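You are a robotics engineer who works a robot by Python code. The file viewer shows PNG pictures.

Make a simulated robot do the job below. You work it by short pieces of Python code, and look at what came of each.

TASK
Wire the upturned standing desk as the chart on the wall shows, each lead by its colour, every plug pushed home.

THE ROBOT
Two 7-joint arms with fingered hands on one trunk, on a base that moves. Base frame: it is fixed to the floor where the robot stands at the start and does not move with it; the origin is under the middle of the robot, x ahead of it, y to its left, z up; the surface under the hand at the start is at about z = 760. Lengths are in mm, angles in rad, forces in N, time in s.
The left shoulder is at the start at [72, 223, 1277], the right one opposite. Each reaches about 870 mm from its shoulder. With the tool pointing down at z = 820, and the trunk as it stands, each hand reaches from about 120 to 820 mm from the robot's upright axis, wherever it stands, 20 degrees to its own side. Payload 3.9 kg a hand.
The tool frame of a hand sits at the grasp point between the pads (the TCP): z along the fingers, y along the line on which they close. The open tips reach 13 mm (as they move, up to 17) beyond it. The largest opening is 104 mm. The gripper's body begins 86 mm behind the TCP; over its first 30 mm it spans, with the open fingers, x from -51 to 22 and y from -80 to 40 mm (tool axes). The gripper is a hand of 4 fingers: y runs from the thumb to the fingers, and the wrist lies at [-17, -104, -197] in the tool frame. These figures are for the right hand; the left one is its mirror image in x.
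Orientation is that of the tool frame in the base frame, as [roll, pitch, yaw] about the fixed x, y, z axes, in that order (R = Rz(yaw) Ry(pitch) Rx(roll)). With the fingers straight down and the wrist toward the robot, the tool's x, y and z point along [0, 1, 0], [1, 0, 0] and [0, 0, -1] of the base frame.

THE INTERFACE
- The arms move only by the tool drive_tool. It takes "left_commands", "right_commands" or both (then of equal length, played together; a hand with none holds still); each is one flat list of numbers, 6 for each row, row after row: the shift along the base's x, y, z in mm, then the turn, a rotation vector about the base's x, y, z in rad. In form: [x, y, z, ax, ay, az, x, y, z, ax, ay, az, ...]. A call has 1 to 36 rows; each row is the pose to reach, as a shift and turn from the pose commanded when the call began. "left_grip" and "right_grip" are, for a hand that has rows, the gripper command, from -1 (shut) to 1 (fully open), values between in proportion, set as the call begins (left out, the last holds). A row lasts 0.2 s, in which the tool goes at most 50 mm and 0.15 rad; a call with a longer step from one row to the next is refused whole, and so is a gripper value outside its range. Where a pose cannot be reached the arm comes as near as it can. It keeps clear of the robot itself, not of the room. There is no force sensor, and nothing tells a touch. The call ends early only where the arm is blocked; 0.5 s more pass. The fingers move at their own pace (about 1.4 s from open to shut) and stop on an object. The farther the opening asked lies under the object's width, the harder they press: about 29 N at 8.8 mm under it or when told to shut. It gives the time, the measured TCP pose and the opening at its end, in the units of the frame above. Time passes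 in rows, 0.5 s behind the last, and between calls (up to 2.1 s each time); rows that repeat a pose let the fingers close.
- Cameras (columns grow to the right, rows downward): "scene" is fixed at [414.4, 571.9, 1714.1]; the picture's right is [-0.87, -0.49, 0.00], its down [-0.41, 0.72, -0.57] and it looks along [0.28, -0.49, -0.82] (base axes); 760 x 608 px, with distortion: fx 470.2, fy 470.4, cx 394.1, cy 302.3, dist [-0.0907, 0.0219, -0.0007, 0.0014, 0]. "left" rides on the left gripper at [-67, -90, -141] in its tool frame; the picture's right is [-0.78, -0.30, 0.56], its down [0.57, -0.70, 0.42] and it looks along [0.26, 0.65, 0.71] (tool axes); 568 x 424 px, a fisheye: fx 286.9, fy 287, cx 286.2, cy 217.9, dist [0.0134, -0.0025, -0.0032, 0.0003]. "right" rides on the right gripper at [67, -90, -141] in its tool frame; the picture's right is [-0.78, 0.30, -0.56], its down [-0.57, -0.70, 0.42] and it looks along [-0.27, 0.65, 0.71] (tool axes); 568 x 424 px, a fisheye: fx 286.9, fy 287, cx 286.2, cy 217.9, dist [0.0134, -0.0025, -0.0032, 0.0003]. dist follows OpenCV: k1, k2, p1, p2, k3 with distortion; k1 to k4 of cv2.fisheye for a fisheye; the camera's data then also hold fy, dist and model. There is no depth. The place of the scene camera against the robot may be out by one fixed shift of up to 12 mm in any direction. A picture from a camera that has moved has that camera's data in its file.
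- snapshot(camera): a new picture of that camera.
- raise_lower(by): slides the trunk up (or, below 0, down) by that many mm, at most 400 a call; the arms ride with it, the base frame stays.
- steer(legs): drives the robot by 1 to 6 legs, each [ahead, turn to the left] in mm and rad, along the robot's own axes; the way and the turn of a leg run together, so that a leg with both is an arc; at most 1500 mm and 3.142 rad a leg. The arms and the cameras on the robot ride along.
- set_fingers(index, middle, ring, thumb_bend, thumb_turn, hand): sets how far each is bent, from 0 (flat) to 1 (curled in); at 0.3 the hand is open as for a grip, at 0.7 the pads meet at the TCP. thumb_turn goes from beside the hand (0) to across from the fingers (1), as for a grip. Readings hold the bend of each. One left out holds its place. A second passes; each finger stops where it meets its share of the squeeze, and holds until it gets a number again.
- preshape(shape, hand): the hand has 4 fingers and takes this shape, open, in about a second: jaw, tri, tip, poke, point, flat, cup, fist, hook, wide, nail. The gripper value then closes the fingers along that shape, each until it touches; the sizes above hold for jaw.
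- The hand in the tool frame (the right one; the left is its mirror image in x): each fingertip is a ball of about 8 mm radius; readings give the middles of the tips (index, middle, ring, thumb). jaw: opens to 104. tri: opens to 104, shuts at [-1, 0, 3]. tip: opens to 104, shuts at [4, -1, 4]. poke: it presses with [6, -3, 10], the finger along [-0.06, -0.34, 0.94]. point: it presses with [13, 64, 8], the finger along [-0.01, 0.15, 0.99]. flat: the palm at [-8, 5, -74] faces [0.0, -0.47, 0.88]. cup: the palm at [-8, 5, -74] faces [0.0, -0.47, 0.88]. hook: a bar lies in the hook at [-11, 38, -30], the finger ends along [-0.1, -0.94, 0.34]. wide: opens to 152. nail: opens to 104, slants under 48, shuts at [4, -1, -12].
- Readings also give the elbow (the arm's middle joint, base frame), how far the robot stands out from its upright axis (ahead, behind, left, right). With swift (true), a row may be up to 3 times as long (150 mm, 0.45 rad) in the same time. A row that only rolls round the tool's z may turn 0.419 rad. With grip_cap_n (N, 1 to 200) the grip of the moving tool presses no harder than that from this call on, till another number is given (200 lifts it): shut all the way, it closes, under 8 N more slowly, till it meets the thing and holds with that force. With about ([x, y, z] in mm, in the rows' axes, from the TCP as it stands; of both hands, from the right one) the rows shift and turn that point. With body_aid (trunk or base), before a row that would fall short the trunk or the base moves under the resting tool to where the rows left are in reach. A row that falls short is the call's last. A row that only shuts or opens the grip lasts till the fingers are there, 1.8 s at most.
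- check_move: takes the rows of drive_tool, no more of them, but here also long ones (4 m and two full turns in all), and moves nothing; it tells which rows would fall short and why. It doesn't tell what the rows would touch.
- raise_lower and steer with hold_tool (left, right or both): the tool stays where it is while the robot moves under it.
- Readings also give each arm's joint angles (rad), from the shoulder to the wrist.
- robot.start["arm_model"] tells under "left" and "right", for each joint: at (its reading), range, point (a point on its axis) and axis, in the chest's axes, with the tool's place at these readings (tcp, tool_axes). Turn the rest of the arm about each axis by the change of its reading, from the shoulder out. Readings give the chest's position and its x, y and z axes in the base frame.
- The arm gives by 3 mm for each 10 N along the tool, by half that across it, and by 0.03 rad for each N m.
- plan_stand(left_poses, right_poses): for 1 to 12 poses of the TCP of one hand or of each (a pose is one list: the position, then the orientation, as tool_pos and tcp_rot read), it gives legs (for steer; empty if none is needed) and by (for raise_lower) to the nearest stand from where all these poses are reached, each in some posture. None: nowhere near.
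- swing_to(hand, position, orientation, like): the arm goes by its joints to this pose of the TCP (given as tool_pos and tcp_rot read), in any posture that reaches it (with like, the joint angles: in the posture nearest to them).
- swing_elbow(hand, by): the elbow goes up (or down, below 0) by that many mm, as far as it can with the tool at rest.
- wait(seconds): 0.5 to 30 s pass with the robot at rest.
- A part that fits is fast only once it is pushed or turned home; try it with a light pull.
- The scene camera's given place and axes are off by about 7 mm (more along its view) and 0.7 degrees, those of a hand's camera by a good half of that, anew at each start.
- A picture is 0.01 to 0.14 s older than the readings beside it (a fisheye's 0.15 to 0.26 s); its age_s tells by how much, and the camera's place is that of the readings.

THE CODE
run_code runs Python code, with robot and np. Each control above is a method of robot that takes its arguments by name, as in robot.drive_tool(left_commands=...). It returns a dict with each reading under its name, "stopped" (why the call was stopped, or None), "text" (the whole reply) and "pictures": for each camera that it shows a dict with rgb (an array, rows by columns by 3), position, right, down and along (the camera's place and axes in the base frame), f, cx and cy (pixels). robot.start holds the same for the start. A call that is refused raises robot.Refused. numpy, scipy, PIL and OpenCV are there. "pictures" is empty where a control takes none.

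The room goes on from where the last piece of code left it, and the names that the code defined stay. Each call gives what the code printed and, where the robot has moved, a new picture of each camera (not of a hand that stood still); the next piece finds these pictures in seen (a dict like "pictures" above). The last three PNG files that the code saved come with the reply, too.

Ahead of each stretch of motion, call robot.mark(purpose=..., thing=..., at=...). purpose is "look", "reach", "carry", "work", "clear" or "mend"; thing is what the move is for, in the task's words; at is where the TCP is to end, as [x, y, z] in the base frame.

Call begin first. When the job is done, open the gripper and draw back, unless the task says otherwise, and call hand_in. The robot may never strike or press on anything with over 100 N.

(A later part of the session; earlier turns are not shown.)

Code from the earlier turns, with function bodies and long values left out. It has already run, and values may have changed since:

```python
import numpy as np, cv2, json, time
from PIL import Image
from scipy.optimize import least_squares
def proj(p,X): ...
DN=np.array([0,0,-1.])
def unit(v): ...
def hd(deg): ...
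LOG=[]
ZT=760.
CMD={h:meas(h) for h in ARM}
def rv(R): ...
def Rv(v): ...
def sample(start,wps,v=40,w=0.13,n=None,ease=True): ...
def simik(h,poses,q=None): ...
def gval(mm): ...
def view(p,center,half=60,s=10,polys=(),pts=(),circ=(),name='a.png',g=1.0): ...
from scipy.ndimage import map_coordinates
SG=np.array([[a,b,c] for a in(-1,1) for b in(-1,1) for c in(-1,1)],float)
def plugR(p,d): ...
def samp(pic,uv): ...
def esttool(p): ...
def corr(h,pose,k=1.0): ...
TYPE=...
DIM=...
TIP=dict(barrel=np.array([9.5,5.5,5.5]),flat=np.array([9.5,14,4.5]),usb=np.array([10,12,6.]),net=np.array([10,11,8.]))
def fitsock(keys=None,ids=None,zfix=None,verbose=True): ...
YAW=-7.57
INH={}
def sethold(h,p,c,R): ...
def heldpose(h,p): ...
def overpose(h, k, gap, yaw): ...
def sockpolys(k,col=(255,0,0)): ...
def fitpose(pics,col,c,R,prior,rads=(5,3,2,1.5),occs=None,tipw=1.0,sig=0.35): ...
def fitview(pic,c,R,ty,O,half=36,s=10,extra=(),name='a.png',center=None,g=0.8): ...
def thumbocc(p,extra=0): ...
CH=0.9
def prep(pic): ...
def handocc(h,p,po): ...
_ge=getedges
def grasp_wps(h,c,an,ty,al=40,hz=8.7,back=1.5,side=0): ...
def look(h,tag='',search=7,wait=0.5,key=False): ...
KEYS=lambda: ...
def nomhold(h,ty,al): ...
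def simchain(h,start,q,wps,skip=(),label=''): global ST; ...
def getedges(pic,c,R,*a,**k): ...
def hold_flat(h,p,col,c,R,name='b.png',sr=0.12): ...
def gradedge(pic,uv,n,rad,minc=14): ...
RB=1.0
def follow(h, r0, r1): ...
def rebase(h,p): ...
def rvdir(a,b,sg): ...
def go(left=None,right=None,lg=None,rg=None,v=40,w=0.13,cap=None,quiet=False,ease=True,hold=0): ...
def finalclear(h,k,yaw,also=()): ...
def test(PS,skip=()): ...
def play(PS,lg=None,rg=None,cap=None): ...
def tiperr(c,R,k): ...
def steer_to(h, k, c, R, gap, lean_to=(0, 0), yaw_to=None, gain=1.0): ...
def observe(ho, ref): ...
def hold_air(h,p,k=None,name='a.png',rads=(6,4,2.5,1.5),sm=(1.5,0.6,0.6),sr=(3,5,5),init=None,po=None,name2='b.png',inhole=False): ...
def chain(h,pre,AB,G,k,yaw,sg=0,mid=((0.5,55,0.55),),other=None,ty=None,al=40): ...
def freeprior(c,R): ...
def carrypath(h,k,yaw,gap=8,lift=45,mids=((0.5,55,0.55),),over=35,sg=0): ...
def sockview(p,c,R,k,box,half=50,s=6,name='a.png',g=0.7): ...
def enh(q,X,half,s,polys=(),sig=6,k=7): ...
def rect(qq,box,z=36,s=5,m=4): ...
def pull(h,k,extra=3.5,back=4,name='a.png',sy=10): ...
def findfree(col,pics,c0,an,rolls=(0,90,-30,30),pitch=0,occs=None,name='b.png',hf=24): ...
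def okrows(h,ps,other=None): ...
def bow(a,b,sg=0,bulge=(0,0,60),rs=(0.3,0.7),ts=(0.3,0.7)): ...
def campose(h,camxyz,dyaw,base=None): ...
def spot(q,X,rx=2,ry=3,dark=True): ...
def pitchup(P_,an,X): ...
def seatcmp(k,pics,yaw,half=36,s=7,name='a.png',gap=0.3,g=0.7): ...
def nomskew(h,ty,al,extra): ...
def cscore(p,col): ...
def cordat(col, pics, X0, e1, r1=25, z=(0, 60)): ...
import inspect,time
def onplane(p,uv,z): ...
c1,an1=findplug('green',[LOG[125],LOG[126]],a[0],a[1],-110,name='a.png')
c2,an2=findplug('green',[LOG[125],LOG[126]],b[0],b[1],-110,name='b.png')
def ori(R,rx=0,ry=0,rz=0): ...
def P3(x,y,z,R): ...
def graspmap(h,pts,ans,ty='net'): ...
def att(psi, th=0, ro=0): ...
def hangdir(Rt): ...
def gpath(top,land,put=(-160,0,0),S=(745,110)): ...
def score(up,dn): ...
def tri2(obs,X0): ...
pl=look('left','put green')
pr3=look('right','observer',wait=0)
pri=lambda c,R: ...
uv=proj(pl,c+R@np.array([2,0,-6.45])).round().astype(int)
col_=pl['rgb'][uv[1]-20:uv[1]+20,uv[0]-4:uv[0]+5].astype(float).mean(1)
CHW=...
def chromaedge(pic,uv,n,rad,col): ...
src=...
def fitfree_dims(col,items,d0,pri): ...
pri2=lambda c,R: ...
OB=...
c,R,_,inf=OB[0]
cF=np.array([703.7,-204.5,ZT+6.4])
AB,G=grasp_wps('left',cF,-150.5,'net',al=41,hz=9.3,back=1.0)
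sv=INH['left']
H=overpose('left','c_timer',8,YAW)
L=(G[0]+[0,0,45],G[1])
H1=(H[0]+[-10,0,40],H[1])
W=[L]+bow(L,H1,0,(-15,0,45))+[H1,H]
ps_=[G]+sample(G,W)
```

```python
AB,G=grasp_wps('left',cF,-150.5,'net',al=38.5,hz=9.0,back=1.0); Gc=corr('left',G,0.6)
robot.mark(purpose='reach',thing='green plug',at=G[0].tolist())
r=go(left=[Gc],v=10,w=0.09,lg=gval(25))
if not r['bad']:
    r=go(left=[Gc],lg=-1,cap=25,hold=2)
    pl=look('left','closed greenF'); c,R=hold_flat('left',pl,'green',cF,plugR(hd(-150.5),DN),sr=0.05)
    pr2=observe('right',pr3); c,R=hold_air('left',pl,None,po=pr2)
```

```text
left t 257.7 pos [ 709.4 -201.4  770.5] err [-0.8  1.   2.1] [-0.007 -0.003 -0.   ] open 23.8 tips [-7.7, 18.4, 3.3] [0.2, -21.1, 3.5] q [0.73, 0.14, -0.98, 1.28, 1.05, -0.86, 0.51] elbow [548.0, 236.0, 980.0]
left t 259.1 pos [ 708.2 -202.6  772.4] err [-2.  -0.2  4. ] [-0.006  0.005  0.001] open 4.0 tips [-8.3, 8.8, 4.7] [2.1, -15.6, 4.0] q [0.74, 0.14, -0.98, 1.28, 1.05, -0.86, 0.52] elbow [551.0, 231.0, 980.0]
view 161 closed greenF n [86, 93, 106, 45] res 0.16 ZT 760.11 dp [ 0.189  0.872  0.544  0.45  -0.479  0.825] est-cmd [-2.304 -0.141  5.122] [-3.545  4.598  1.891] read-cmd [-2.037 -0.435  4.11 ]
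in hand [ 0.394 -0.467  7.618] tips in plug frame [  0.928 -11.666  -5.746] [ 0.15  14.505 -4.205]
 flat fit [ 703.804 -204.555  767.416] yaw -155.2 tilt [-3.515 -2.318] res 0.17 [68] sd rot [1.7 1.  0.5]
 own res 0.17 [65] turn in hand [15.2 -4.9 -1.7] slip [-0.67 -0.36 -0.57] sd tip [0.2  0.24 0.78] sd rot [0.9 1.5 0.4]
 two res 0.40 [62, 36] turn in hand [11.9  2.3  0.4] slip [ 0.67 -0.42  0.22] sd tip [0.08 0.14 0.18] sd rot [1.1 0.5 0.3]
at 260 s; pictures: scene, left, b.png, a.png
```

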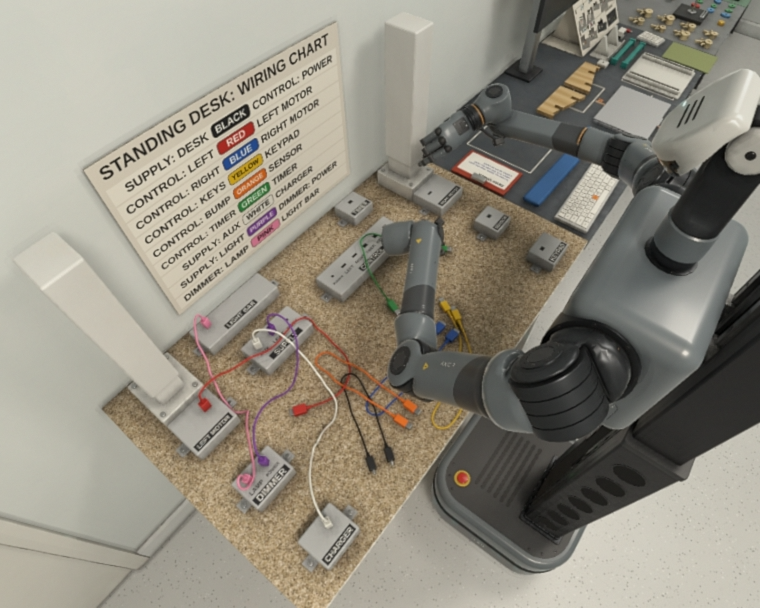

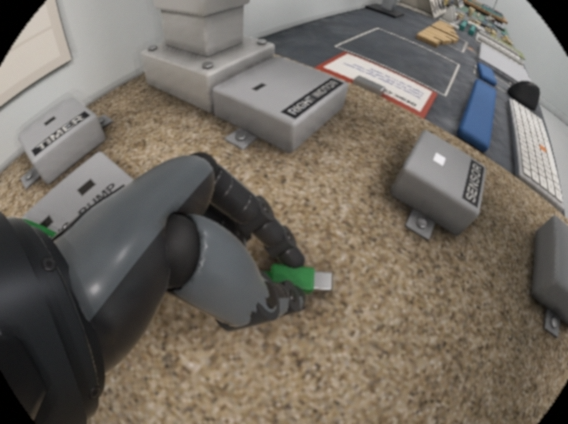

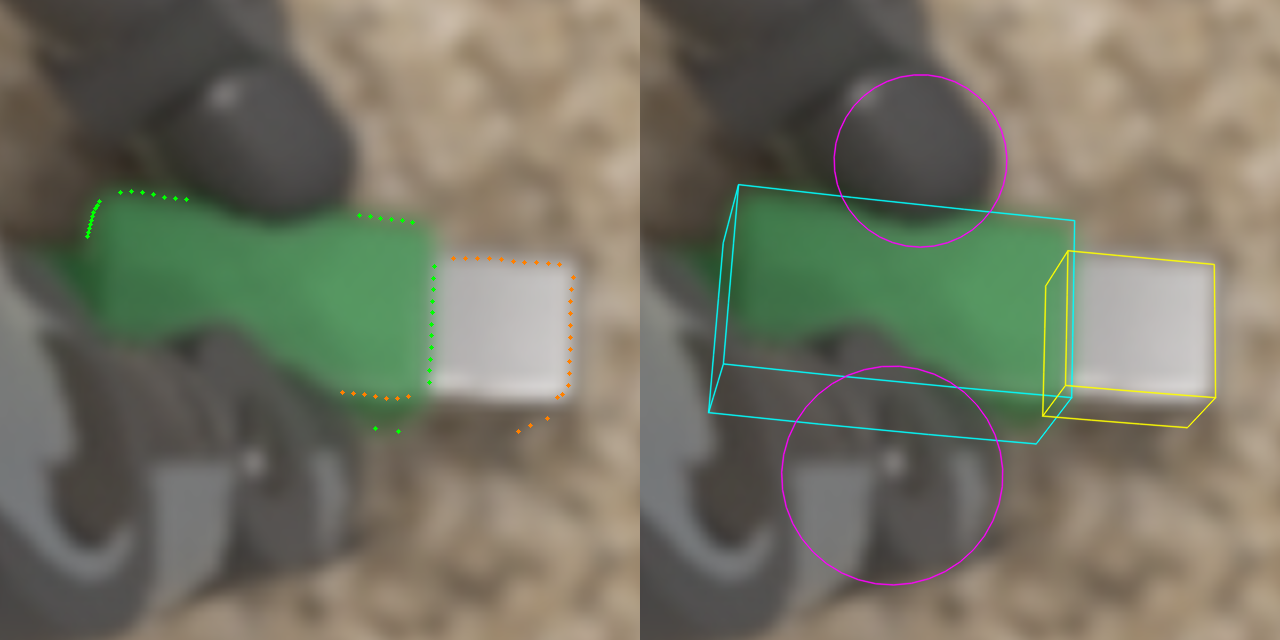

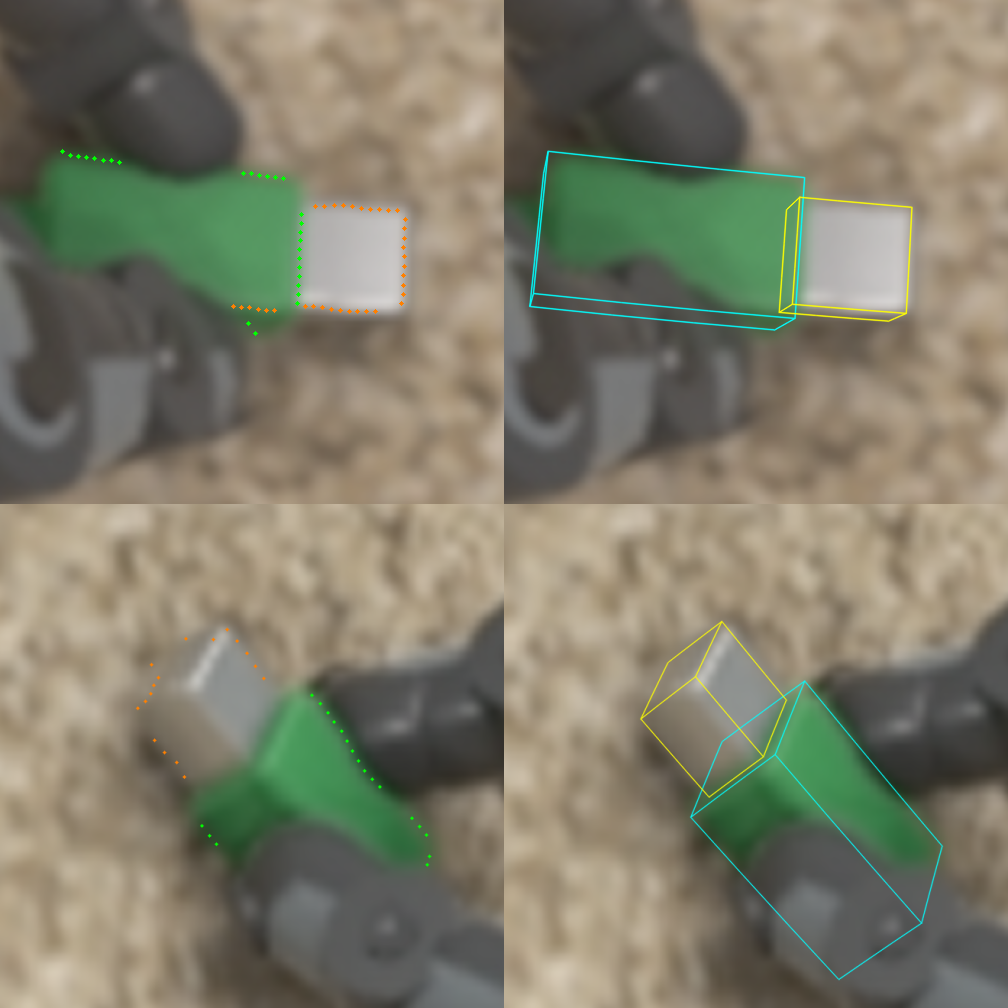

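```python
rebase('left',pl)
H=overpose('left','c_timer',8,YAW); L=(CMD['left'][0]+[2,2,42],CMD['left'][1])
robot.mark(purpose='carry',thing='green plug to CONTROL: TIMER',at=H[0].tolist())
r=go(left=[L],v=25)
pl=look('left','lift greenF'); pr3=look('right','observer',wait=0)
c,R=hold_air('left',pl,None,po=pr3,sr=(8,8,8))
t,Rt=esttool(pl); T=t+np.array(pl['r']['left_fingertips'])@Rt.T; print(((T[[0,3]]-c)@R).round(1))
```

```text
pinch in plug frame [ 1.205  0.996 -4.754]
left t 260.7 pos [ 711.8 -200.1  810.6] err [-0.4  0.3  0.2] [-0.004 -0.    -0.   ] open 2.8 tips [-7.7, 9.5, 5.0] [5.8, -13.3, 3.0] q [0.76, 0.19, -0.96, 1.4, 1.04, -0.92, 0.6] elbow [556.0, 247.0, 984.0]
view 163 lift greenF n [76, 79, 101, 39] res 0.16 ZT 760.13 dp [0.697 0.384 0.122 1.682 1.051 0.308] est-cmd [-0.892  0.721  0.074] [-1.169  0.973  1.198] read-cmd [-0.537  0.265  0.11 ]
view 164 observer n [80, 60, 63, 79, 6] res 0.12 ZT 760.15 dp [-0.61  -0.71   0.42  -0.213 -0.5    0.776] est-cmd [0.41  0.06  1.477] [ 3.492 -2.96   3.167] read-cmd [0.541 0.548 0.791]
 own res 0.16 [56] turn in hand [ 0.9 -9.2  9.9] slip [-0.64 -0.04 -0.03] sd tip [0.16 0.16 0.73] sd rot [2.5 1.4 0.4]
 two res 0.54 [58, 47] turn in hand [ 3.5 -2.  10.8] slip [ 0.41 -0.14  0.34] sd tip [0.09 0.15 0.19] sd rot [1.1 0.6 0.3]
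[[  0.7 -12.2  -2. ]
 [  2.6  13.9  -6.9]]
at 261 s; pictures: scene, left, a.png
```

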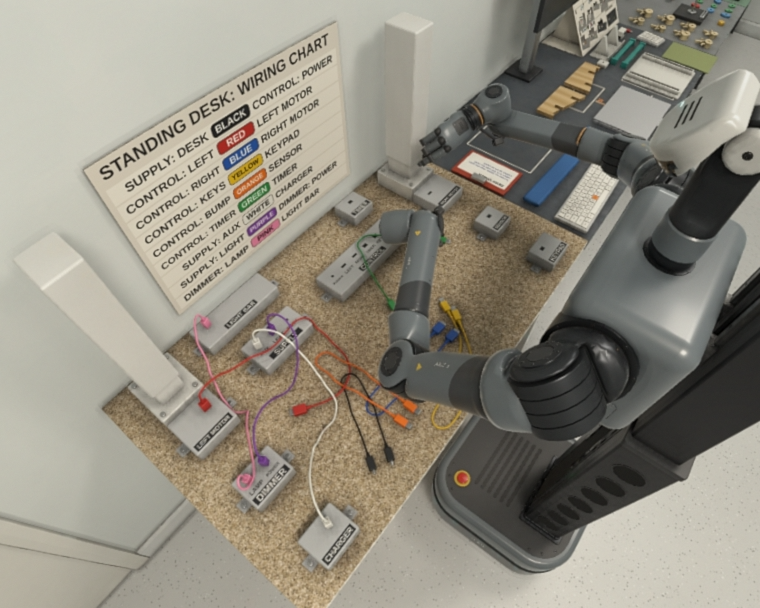

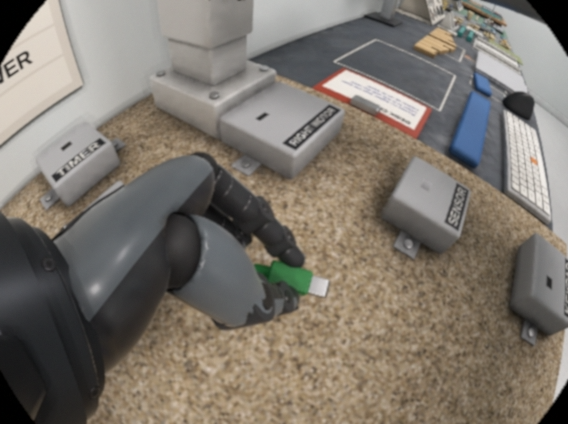

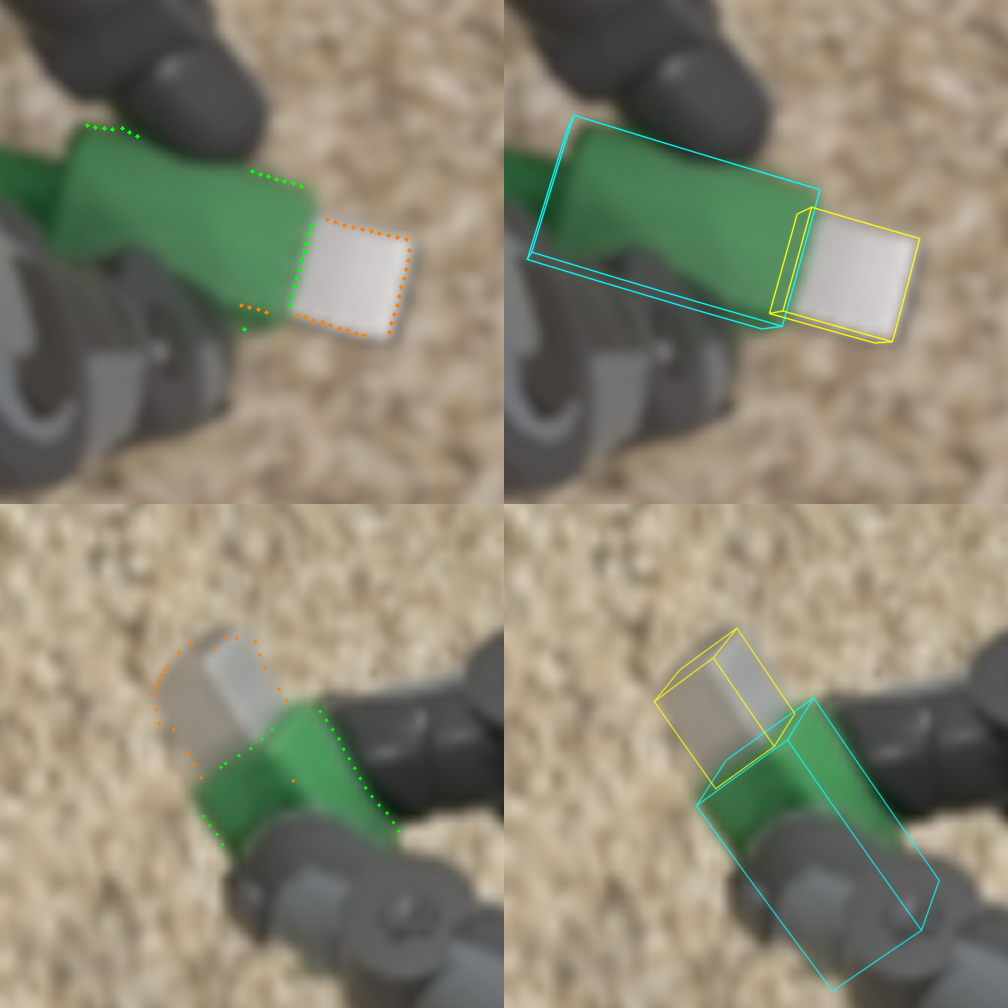

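```python
_ge3=getedges
NOTIP=set()
def getedges(pic,c,R,ty,col,rad,occ=None,tipw=1.0,inner=True):
    return _ge3(pic,c,R,ty,col,rad,occ=occ,tipw=0 if pic['id'] in NOTIP else tipw,inner=inner)
NOTIP.add(pr3['id'])
c,R=hold_air('left',pl,None,po=pr3,sr=(8,8,8)); rebase('left',pl)
H=overpose('left','c_timer',10,YAW); H1=(H[0]+[-10,0,40],H[1]); L=CMD['left']
W=bow(L,H1,0,(-15,0,45))+[H1,H]; ps_=sample(L,W); ok=test({'left':ps_}); finalclear('left','c_timer',YAW)
print(H[1].round(2))
```

```text
own res 0.16 [56] turn in hand [ 0.9 -9.2  9.9] slip [-0.64 -0.04 -0.03] sd tip [0.16 0.18 0.75] sd rot [2.5 1.4 0.4]
 two res 0.35 [57, 22] turn in hand [ 8.2 -3.9 11. ] slip [ 0.28 -0.17  0.64] sd tip [0.1  0.11 0.45] sd rot [1.  1.1 0.3]
pinch in plug frame [ 1.481  0.829 -4.118]
left
 clear: [('thumbIP', (28.3, 'control', 13)), ('ringPIP', (36.9, 'control', 0)), ('idxDIP', (45.8, 'control', 13)), ('midPIP', (50.8, 'control', 0)), ('thumbbase', (51.8, 'control', 13))]
 ik: maxerr 0.0 0.000 minmargin 0.63 qend [ 0.668  0.414 -1.189  1.424 -0.611 -0.662  0.984] elbow [545. 315. 976.]
  14 rows; every row is in reach
left c_timer -7.57 [('thumbIP|control', 9.3), ('idxDIP|control', 26.8), ('thumbbase|control', 35.0), ('thumbIP|desk', 45.3)] cam [692.  32.] 41 | ik [(0.67, [0.49, 0.27, -0.98, 1.35, -0.72, -0.54, 0.8])]
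[[ 0.56  0.43  0.71]
 [ 0.63 -0.78 -0.03]
 [ 0.54  0.46 -0.7 ]]
at 261 s; pictures: scene, a.png
```

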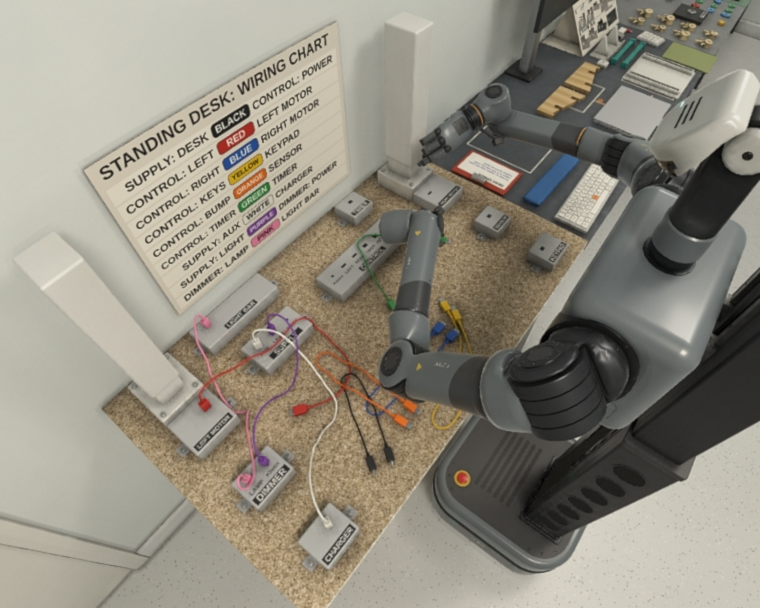

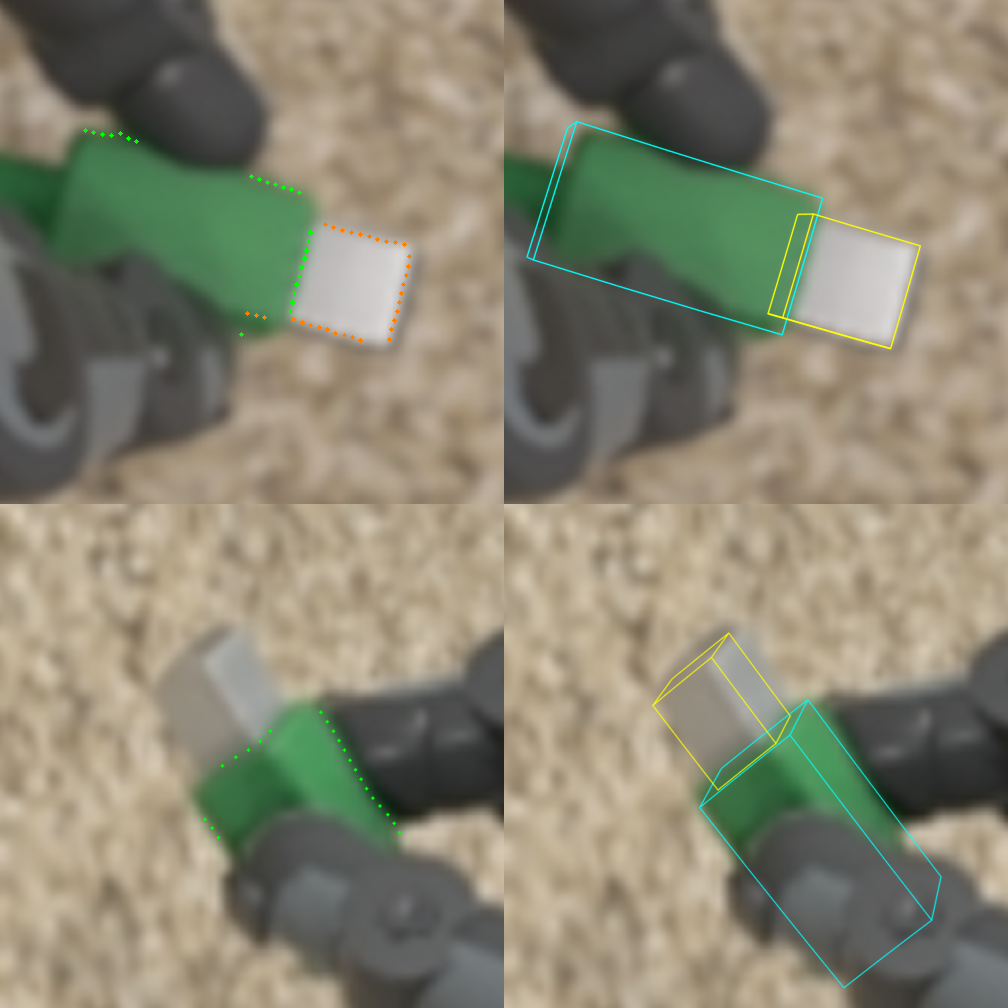

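```python
INH['left']=(INH['left'][0],INH['left'][1]@Rv(np.radians([-6,-2,0]))); rebase('left',pl)
H=overpose('left','c_timer',10,YAW); H1=(H[0]+[-10,0,40],H[1]); L=CMD['left']
W=bow(L,H1,0,(-15,0,45))+[H1,H]; ps_=sample(L,W)
if okrows('left',ps_)[0]:
    r0=dict(ST); r=play({'left':ps_})
    pl=look('left','over c_timer'); pr3=look('right','observer',wait=0)
    INH['left']=follow('left',r0,pl['r']); rebase('left',pl)
    c,R=hold_air('left',pl,'c_timer',po=pr3,sr=(6,8,8))
```

```text
pinch in plug frame [ 1.338  1.258 -4.058]
left t 264.8 pos [866.6 -91.5 835.7] err [ 0.3 -0.7  0.6] [-0.005 -0.    -0.005] open 2.8 tips [-7.7, 9.5, 5.0] [5.8, -13.3, 3.0] q [0.58, 0.39, -1.06, 1.44, -0.5, -0.5, 0.74] elbow [525.0, 319.0, 956.0]
view 165 over c_timer n [113, 142, 119, 143, 16, 16, 7, 14] res 0.12 ZT 760.15 dp [-0.636  0.675  0.113  1.303  0.539  0.808] est-cmd [-0.604  0.543  0.072] [-2.34   0.822 -4.111] read-cmd [ 0.542 -0.587  0.598]
view 166 observer n [67, 85, 82, 101, 32, 34] res 0.13 ZT 760.17 dp [-0.725 -0.673  0.451 -1.097 -0.714  0.174] est-cmd [0.315 0.153 1.387] [ 3.87  -2.937  3.058] read-cmd [0.441 0.748 0.791]
pinch in plug frame [ 1.338  1.258 -4.058]
 own res 0.14 [62] turn in hand [-2.4 12.9 -2.3] slip [-0.44 -0.91 -0.23] sd tip [0.16 0.13 0.76] sd rot [1.1 1.3 0.3]
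    tip-socket: u -6.14 v 0.38 up 9.33 gap under body 21.73 lean u -12.8 v -2.6 deg yaw-desk 2.0
 two res 0.32 [53, 17] turn in hand [-4.5  4.3 -3.8] slip [ 0.47 -0.85 -0.19] sd tip [0.11 0.11 0.26] sd rot [1.2 1.3 0.5]
    tip-socket: u -2.23 v -0.09 up 10.36 gap under body 22.76 lean u -4.2 v -4.1 deg yaw-desk 4.1
at 265 s; pictures: scene, left, a.png
```

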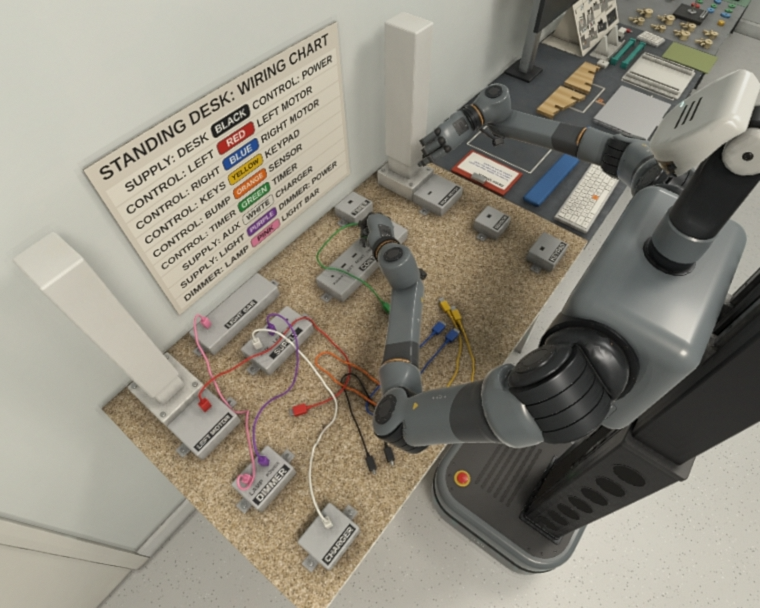

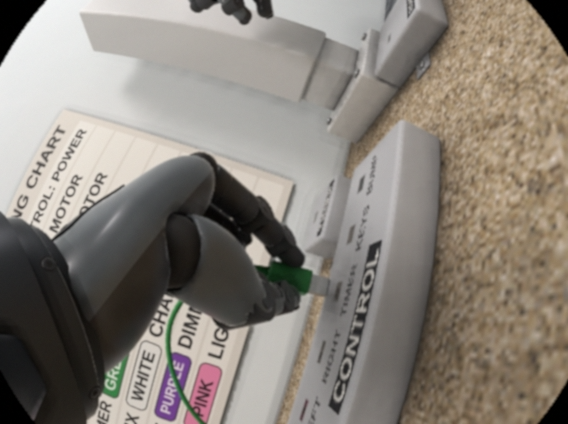

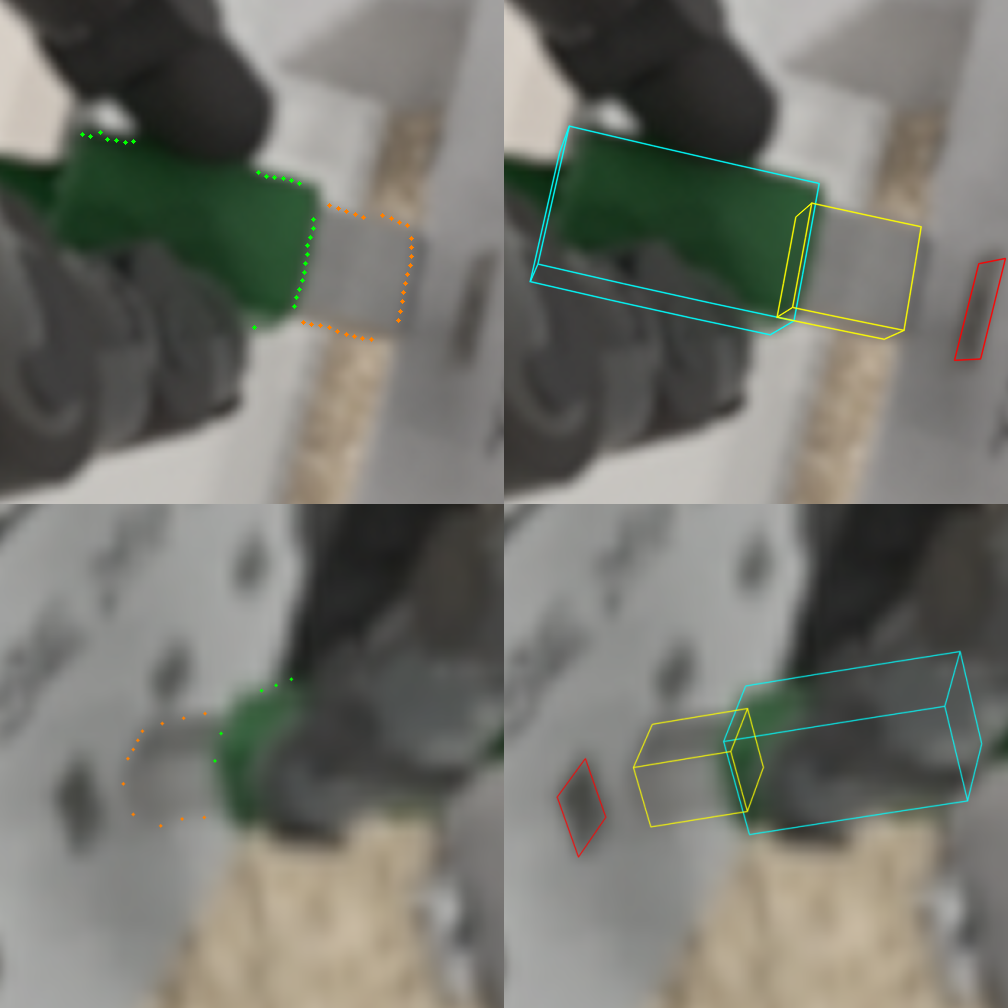

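```python
def fitdims2(col,items,d0,t0,tw=1.0,sd=(1,1,1,2,1,1)):
    ty=TYPE[col]; DIM[ty]=np.array(d0,float); TIP[ty]=np.array(t0,float); items=[list(i) for i in items]; x0=np.r_[d0,t0]
    for rep in range(3):
        OB=[]; dm0=DIM[ty].copy(); tp0=TIP[ty].copy()
        for it in items:
            pics,c,R,occs,pri=it
            (c,R),inf=fitpose(pics,col,c,R,pri,rads=(2,1.6,1.3),tipw=tw,occs=occs); it[1],it[2]=c,R
            OB.append((c,R,[(p,)+tuple(np.array([o[j] for o in ob]) for j in range(4))+(np.array([o[4].startswith('tip') for o in ob]),) for p,ob in inf['O'] if len(ob)],inf,pri))
        def f(v):
            out=[0.35*(v[:6]-x0)/np.array(sd)]
            for k,(c,R,O,_,pri) in enumerate(OB):
                cc=c+v[6+6*k:9+6*k]; RR=R@Rv(v[9+6*k:12+6*k])
                for p,X,N,Q,w,tp in O:
                    Xn=np.where(tp[:,None],(X-[dm0[0]/2,0,0])*v[3:6]/tp0+[v[0]/2,0,0],X*v[:3]/dm0); out.append(((proj(p,cc+Xn@RR.T)-Q)*N).sum(1)*w)
                out.append(0.35*pri(cc,RR))
            return np.concatenate(out)
        s=least_squares(f,np.r_[dm0,tp0,np.zeros(6*len(OB))],loss='soft_l1',f_scale=0.2); DIM[ty]=s.x[:3]; TIP[ty]=s.x[3:6]
    print(ty,DIM[ty],TIP[ty],'res %.3f'%np.median(np.abs(s.fun)))
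    for c,R,O,inf,_ in OB: print(c-[0,0,ZT],R[:,0].round(3),inf['res'].round(2),inf['n'])
    return OB
def weak(c0,R0): return lambda c,R: np.r_[(c-c0)/5,rv(R0.T@R)/0.3]
cH,RH_=c,R
c163,R163=heldpose('left',LOG[163])
NOTIP|={160,162,164}
it=[([pl,pr3],cH,RH_,[thumbocc(pl),handocc('left',pl,pr3)],weak(cH,RH_)),
    ([LOG[158],LOG[160]],np.array([703.7,-204.5,ZT+7]),plugR(hd(-150.5),DN),[thumbocc(LOG[158]),handocc('left',LOG[158],LOG[160])],pri2),
    ([LOG[163],LOG[164]],c163,R163,[thumbocc(LOG[163]),handocc('left',LOG[163],LOG[164])],weak(c163,R163)),
    ([LOG[146]],np.array([766.5,77,ZT+7.5]),plugR(hd(-91.5),DN)@Rv([np.pi/2,0,0]),[thumbocc(LOG[146])],lambda c,R:np.array([(c[2]-ZT-7.6)/0.5,R[2,0]/0.04,R[2,2]/0.03])),
    ([LOG[146]],np.array([733.4,83,ZT+7.5]),plugR(hd(-96),DN)@Rv([np.pi/2,0,0]),[thumbocc(LOG[146])],lambda c,R:np.array([(c[2]-ZT-7.6)/0.5,R[2,0]/0.04,R[2,2]/0.03]))]
OB=fitdims2('green',it,[27.3,15.1,12.7],[12.6,11.8,8.3])
print(tiperr(OB[0][0],OB[0][1],'c_timer'))
Image.fromarray(np.vstack([cv2.resize(fitview(p,OB[0][0],OB[0][1],'net',o[1],hf,330//hf,extra=sockpolys('c_timer'),name=None,center=OB[0][0]+OB[0][1][:,0]*12,g=0.7),(1200,600)) for p,o,hf in zip([pl,pr3],OB[0][3]['O'],(40,22))])).save('a.png')
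```

```text
net [27.035 14.491 12.835] [13.235 10.591  9.132] res 0.131
[872.072 -90.281  71.158] [-0.107 -0.055 -0.993] 0.22 [68, 20]
[ 703.618 -204.625    7.167] [-0.875 -0.483 -0.025] 0.13 [92, 36]
[ 709.152 -202.22    44.48 ] [-0.966 -0.233 -0.11 ] 0.17 [57, 23]
[766.323  76.769   7.561] [-0.029 -1.    -0.011] 0.08 [42]
[732.836  83.734   7.603] [ 0.031 -1.     0.003] 0.44 [22]
(array([-2.343, -0.107,  8.631]), array([-5.675, -3.913]), np.float64(10.528282008562478))
at 265 s; pictures: a.png
```

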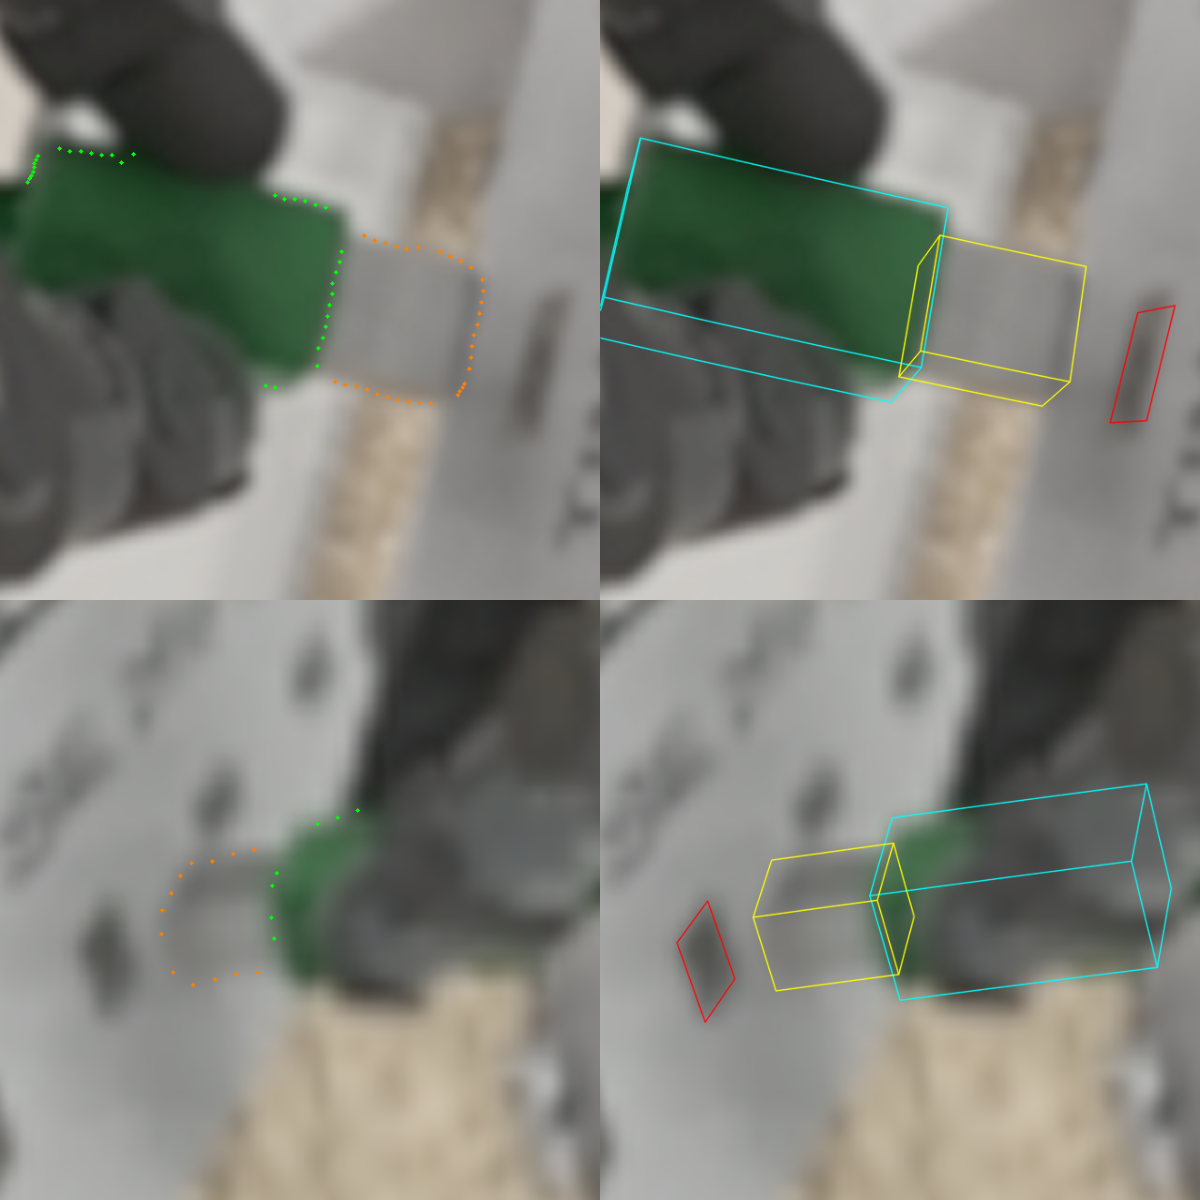

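```python
DIM['net']=np.array([27.2,15.0,12.8]); TIP['net']=np.array([13.,11.4,8.5])
c,R=OB[0][0],OB[0][1]
def prof(p,c,R,s0,s1,half=14):
    cl=unit(p['position']-c); nl=unit(np.cross(R[:,0],cl)); nl*=np.sign(nl@R[:,1]+1e-9); prep(p)
    ts=np.arange(-half,half+0.01,0.5); X=c+R[:,0]*np.linspace(s0,s1,9)[:,None,None]+nl*ts[None,:,None]; uv=proj(p,X)
    V=np.stack([map_coordinates(p['cub'][k],[uv[...,1],uv[...,0]],order=3,prefilter=False) for k in range(3)],-1).mean(0)
    print('view angle in section %.1f'%np.degrees(np.arctan2(cl@R[:,1],-cl@R[:,2])))
    return ts,V
ts,V=prof(pl,c,R,15.5,17.5,9)
for t_,v in zip(ts,V): print(t_,v.round(),round(v[0]-v[2],1))
def stretchview(p,X,half,s,lo,hi):
    im=view(p,X,half,s,name=None)[0].astype(float); g_=im.mean(-1,keepdims=True); im=g_+(im-g_)*2.5; return np.clip((im-lo)/(hi-lo)*255,0,255).astype(np.uint8)
Image.fromarray(np.hstack([stretchview(pl,c+R[:,0]*18,24,14,70,170),stretchview(pr3,c+R[:,0]*18,14,24,60,170)])).save('a.png')
Image.fromarray(np.hstack([stretchview(LOG[i],heldpose('left',LOG[i])[0]+heldpose('left',LOG[i])[1][:,0]*14,24,14,20,150) for i in (161,163)])).save('b.png')
```

```text
view angle in section 17.9
-9.0 [166. 165. 161.] 5.8
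-8.5 [167. 165. 161.] 5.9
-8.0 [165. 164. 159.] 5.6
-7.5 [158. 157. 152.] 5.4
-7.0 [144. 143. 139.] 4.8
-6.5 [126. 126. 122.] 4.1
-6.0 [113. 113. 109.] 3.8
-5.5 [107. 107. 103.] 3.7
-5.0 [105. 105. 102.] 3.3
-4.5 [105. 104. 101.] 3.7
-4.0 [104. 104. 101.] 3.8
-3.5 [104. 103. 100.] 3.3
-3.0 [103. 103. 100.] 2.9
-2.5 [102. 102.  99.] 2.8
-2.0 [101. 101.  98.] 3.2
-1.5 [100. 100.  97.] 3.2
-1.0 [100. 100.  97.] 2.9
-0.5 [101. 101.  97.] 3.5
0.0 [101. 102.  98.] 3.6
0.5 [103. 103.  99.] 3.4
1.0 [103. 104. 100.] 3.3
1.5 [103. 103. 100.] 3.0
2.0 [102. 103.  99.] 2.7
2.5 [102. 103.  99.] 3.1
3.0 [102. 102.  98.] 4.3
3.5 [103. 102.  97.] 5.6
4.0 [104. 102.  97.] 7.1
4.5 [105. 102.  96.] 9.8
5.0 [109. 105.  97.] 12.2
5.5 [118. 113. 105.] 12.6
6.0 [133. 128. 121.] 12.5
6.5 [150. 146. 139.] 11.5
7.0 [161. 158. 151.] 10.0
7.5 [164. 161. 155.] 9.4
8.0 [162. 158. 153.] 9.3
8.5 [159. 155. 150.] 8.8
9.0 [158. 154. 149.] 8.5
at 265 s; pictures: a.png, b.png
```

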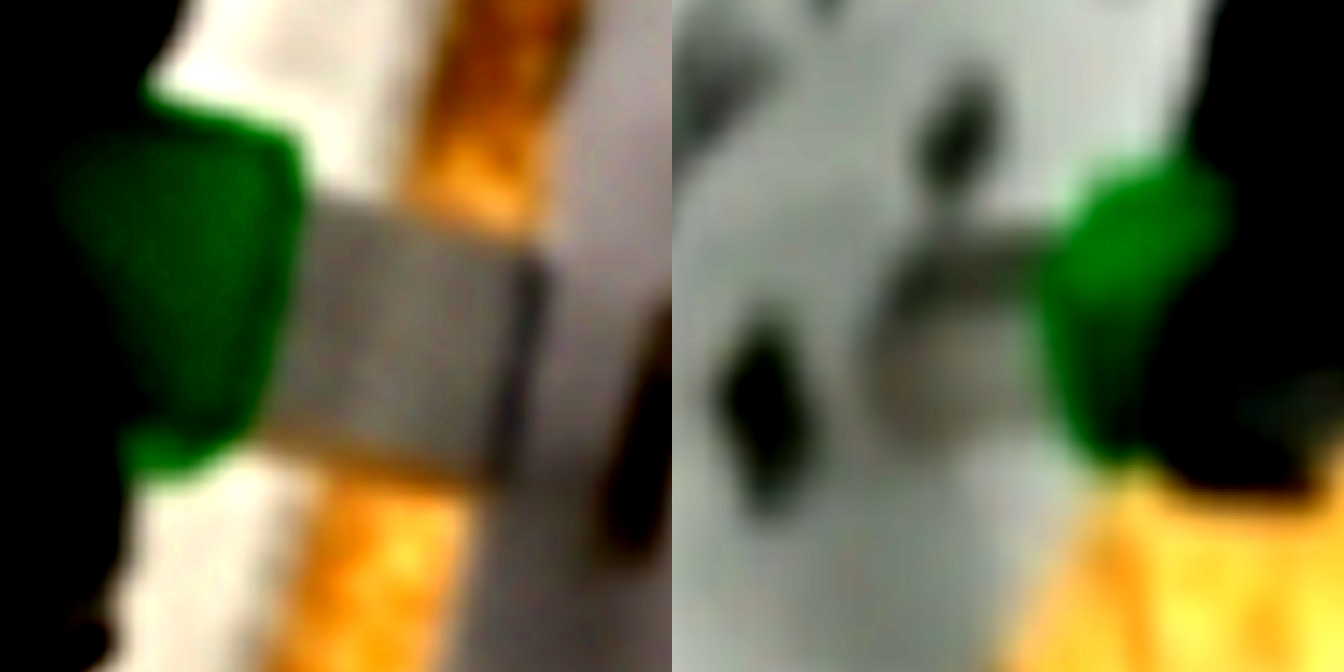

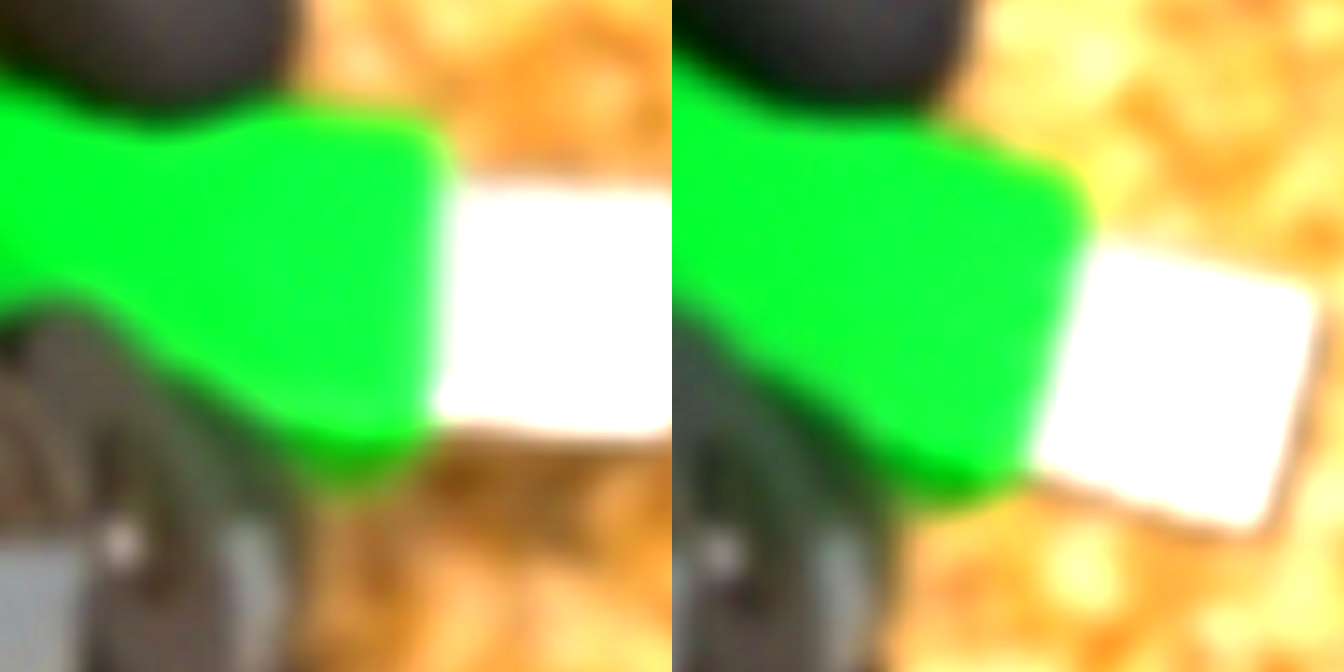

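```python
DIM['net']=np.array([27.2,15.0,12.8]); TIP['net']=np.array([13.1,11.5,8.5])
R=Rv(np.radians([0,0,-5.2]))@OB[0][1]; sethold('left',pl,OB[0][0],R); rebase('left',pl)
c,R=hold_air('left',pl,'c_timer',po=pr3,sr=(0.5,3,3),sm=(2,1.5,1.5),rads=(2,1.5),name=None); rebase('left',pl)
A=steer_to('left','c_timer',c,R,2.5,yaw_to=0)
robot.mark(purpose='carry',thing='green plug to CONTROL: TIMER',at=A[0].tolist())
r0=dict(ST); r=go(left=[A],v=6,w=0.05)
pl=look('left','at c_timer'); pr2=observe('right',pr3)
INH['left']=follow('left',r0,pl['r']); rebase('left',pl)
c,R=hold_air('left',pl,'c_timer',po=pr2,sr=(1.5,3,4),sm=(2,1,1),rads=(4,2.5,1.5))
```

```text
in hand [2.09  0.604 7.142] tips in plug frame [  0.689 -12.732  -4.123] [ 1.176 13.788 -5.722]
pinch in plug frame [ 0.933  0.528 -4.922]
 own res 0.17 [58] turn in hand [ 0.   1.2 -0.2] slip [ 0.06  0.08 -0.13] sd tip [0.25 0.25 1.04] sd rot [0.5 1.7 0.5]
    tip-socket: u -2.89 v -0.08 up 8.70 gap under body 21.80 lean u -7.2 v -3.7 deg yaw-desk 5.2
 two res 0.20 [58, 19] turn in hand [ 0.1 -0.1 -0.5] slip [-0.01  0.07 -0.06] sd tip [0.1  0.09 0.24] sd rot [0.5 1.2 0.4]
    tip-socket: u -2.38 v -0.14 up 8.69 gap under body 21.79 lean u -5.9 v -3.9 deg yaw-desk 5.3
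pinch in plug frame [ 0.924  0.593 -4.983]
left t 266.8 pos [865.5 -90.7 828.9] err [0.2 1.3 0.5] [0.001 0.002 0.001] open 2.8 tips [-7.7, 9.5, 5.0] [5.8, -13.3, 3.0] q [0.55, 0.39, -1.03, 1.39, -0.69, -0.38, 0.76] elbow [518.0, 321.0, 955.0]
view 167 at c_timer n [90, 106, 114, 79, 20, 18, 6, 13, 4] res 0.11 ZT 760.17 dp [ 0.065  0.1    0.035 -1.008 -0.411  1.282] est-cmd [-0.329  1.164  0.613] [1.263 3.975 3.485] read-cmd [0.089 1.164 0.527]
pinch in plug frame [ 0.924  0.593 -4.983]
 own res 0.16 [58] turn in hand [1.  0.  0.4] slip [-0.16 -0.04 -0.24] sd tip [0.21 0.24 1.  ] sd rot [1.  1.7 0.5]
    tip-socket: u 0.30 v 0.88 up 2.85 gap under body 15.95 lean u -0.2 v 0.5 deg yaw-desk -0.4
 two res 0.21 [58, 11] turn in hand [ 0.8 -0.5  0.3] slip [-0.18 -0.04 -0.21] sd tip [0.12 0.1  0.32] sd rot [0.9 1.5 0.4]
    tip-socket: u 0.51 v 0.83 up 2.88 gap under body 15.98 lean u 0.3 v 0.4 deg yaw-desk -0.2
at 267 s; pictures: scene, left, a.png
```

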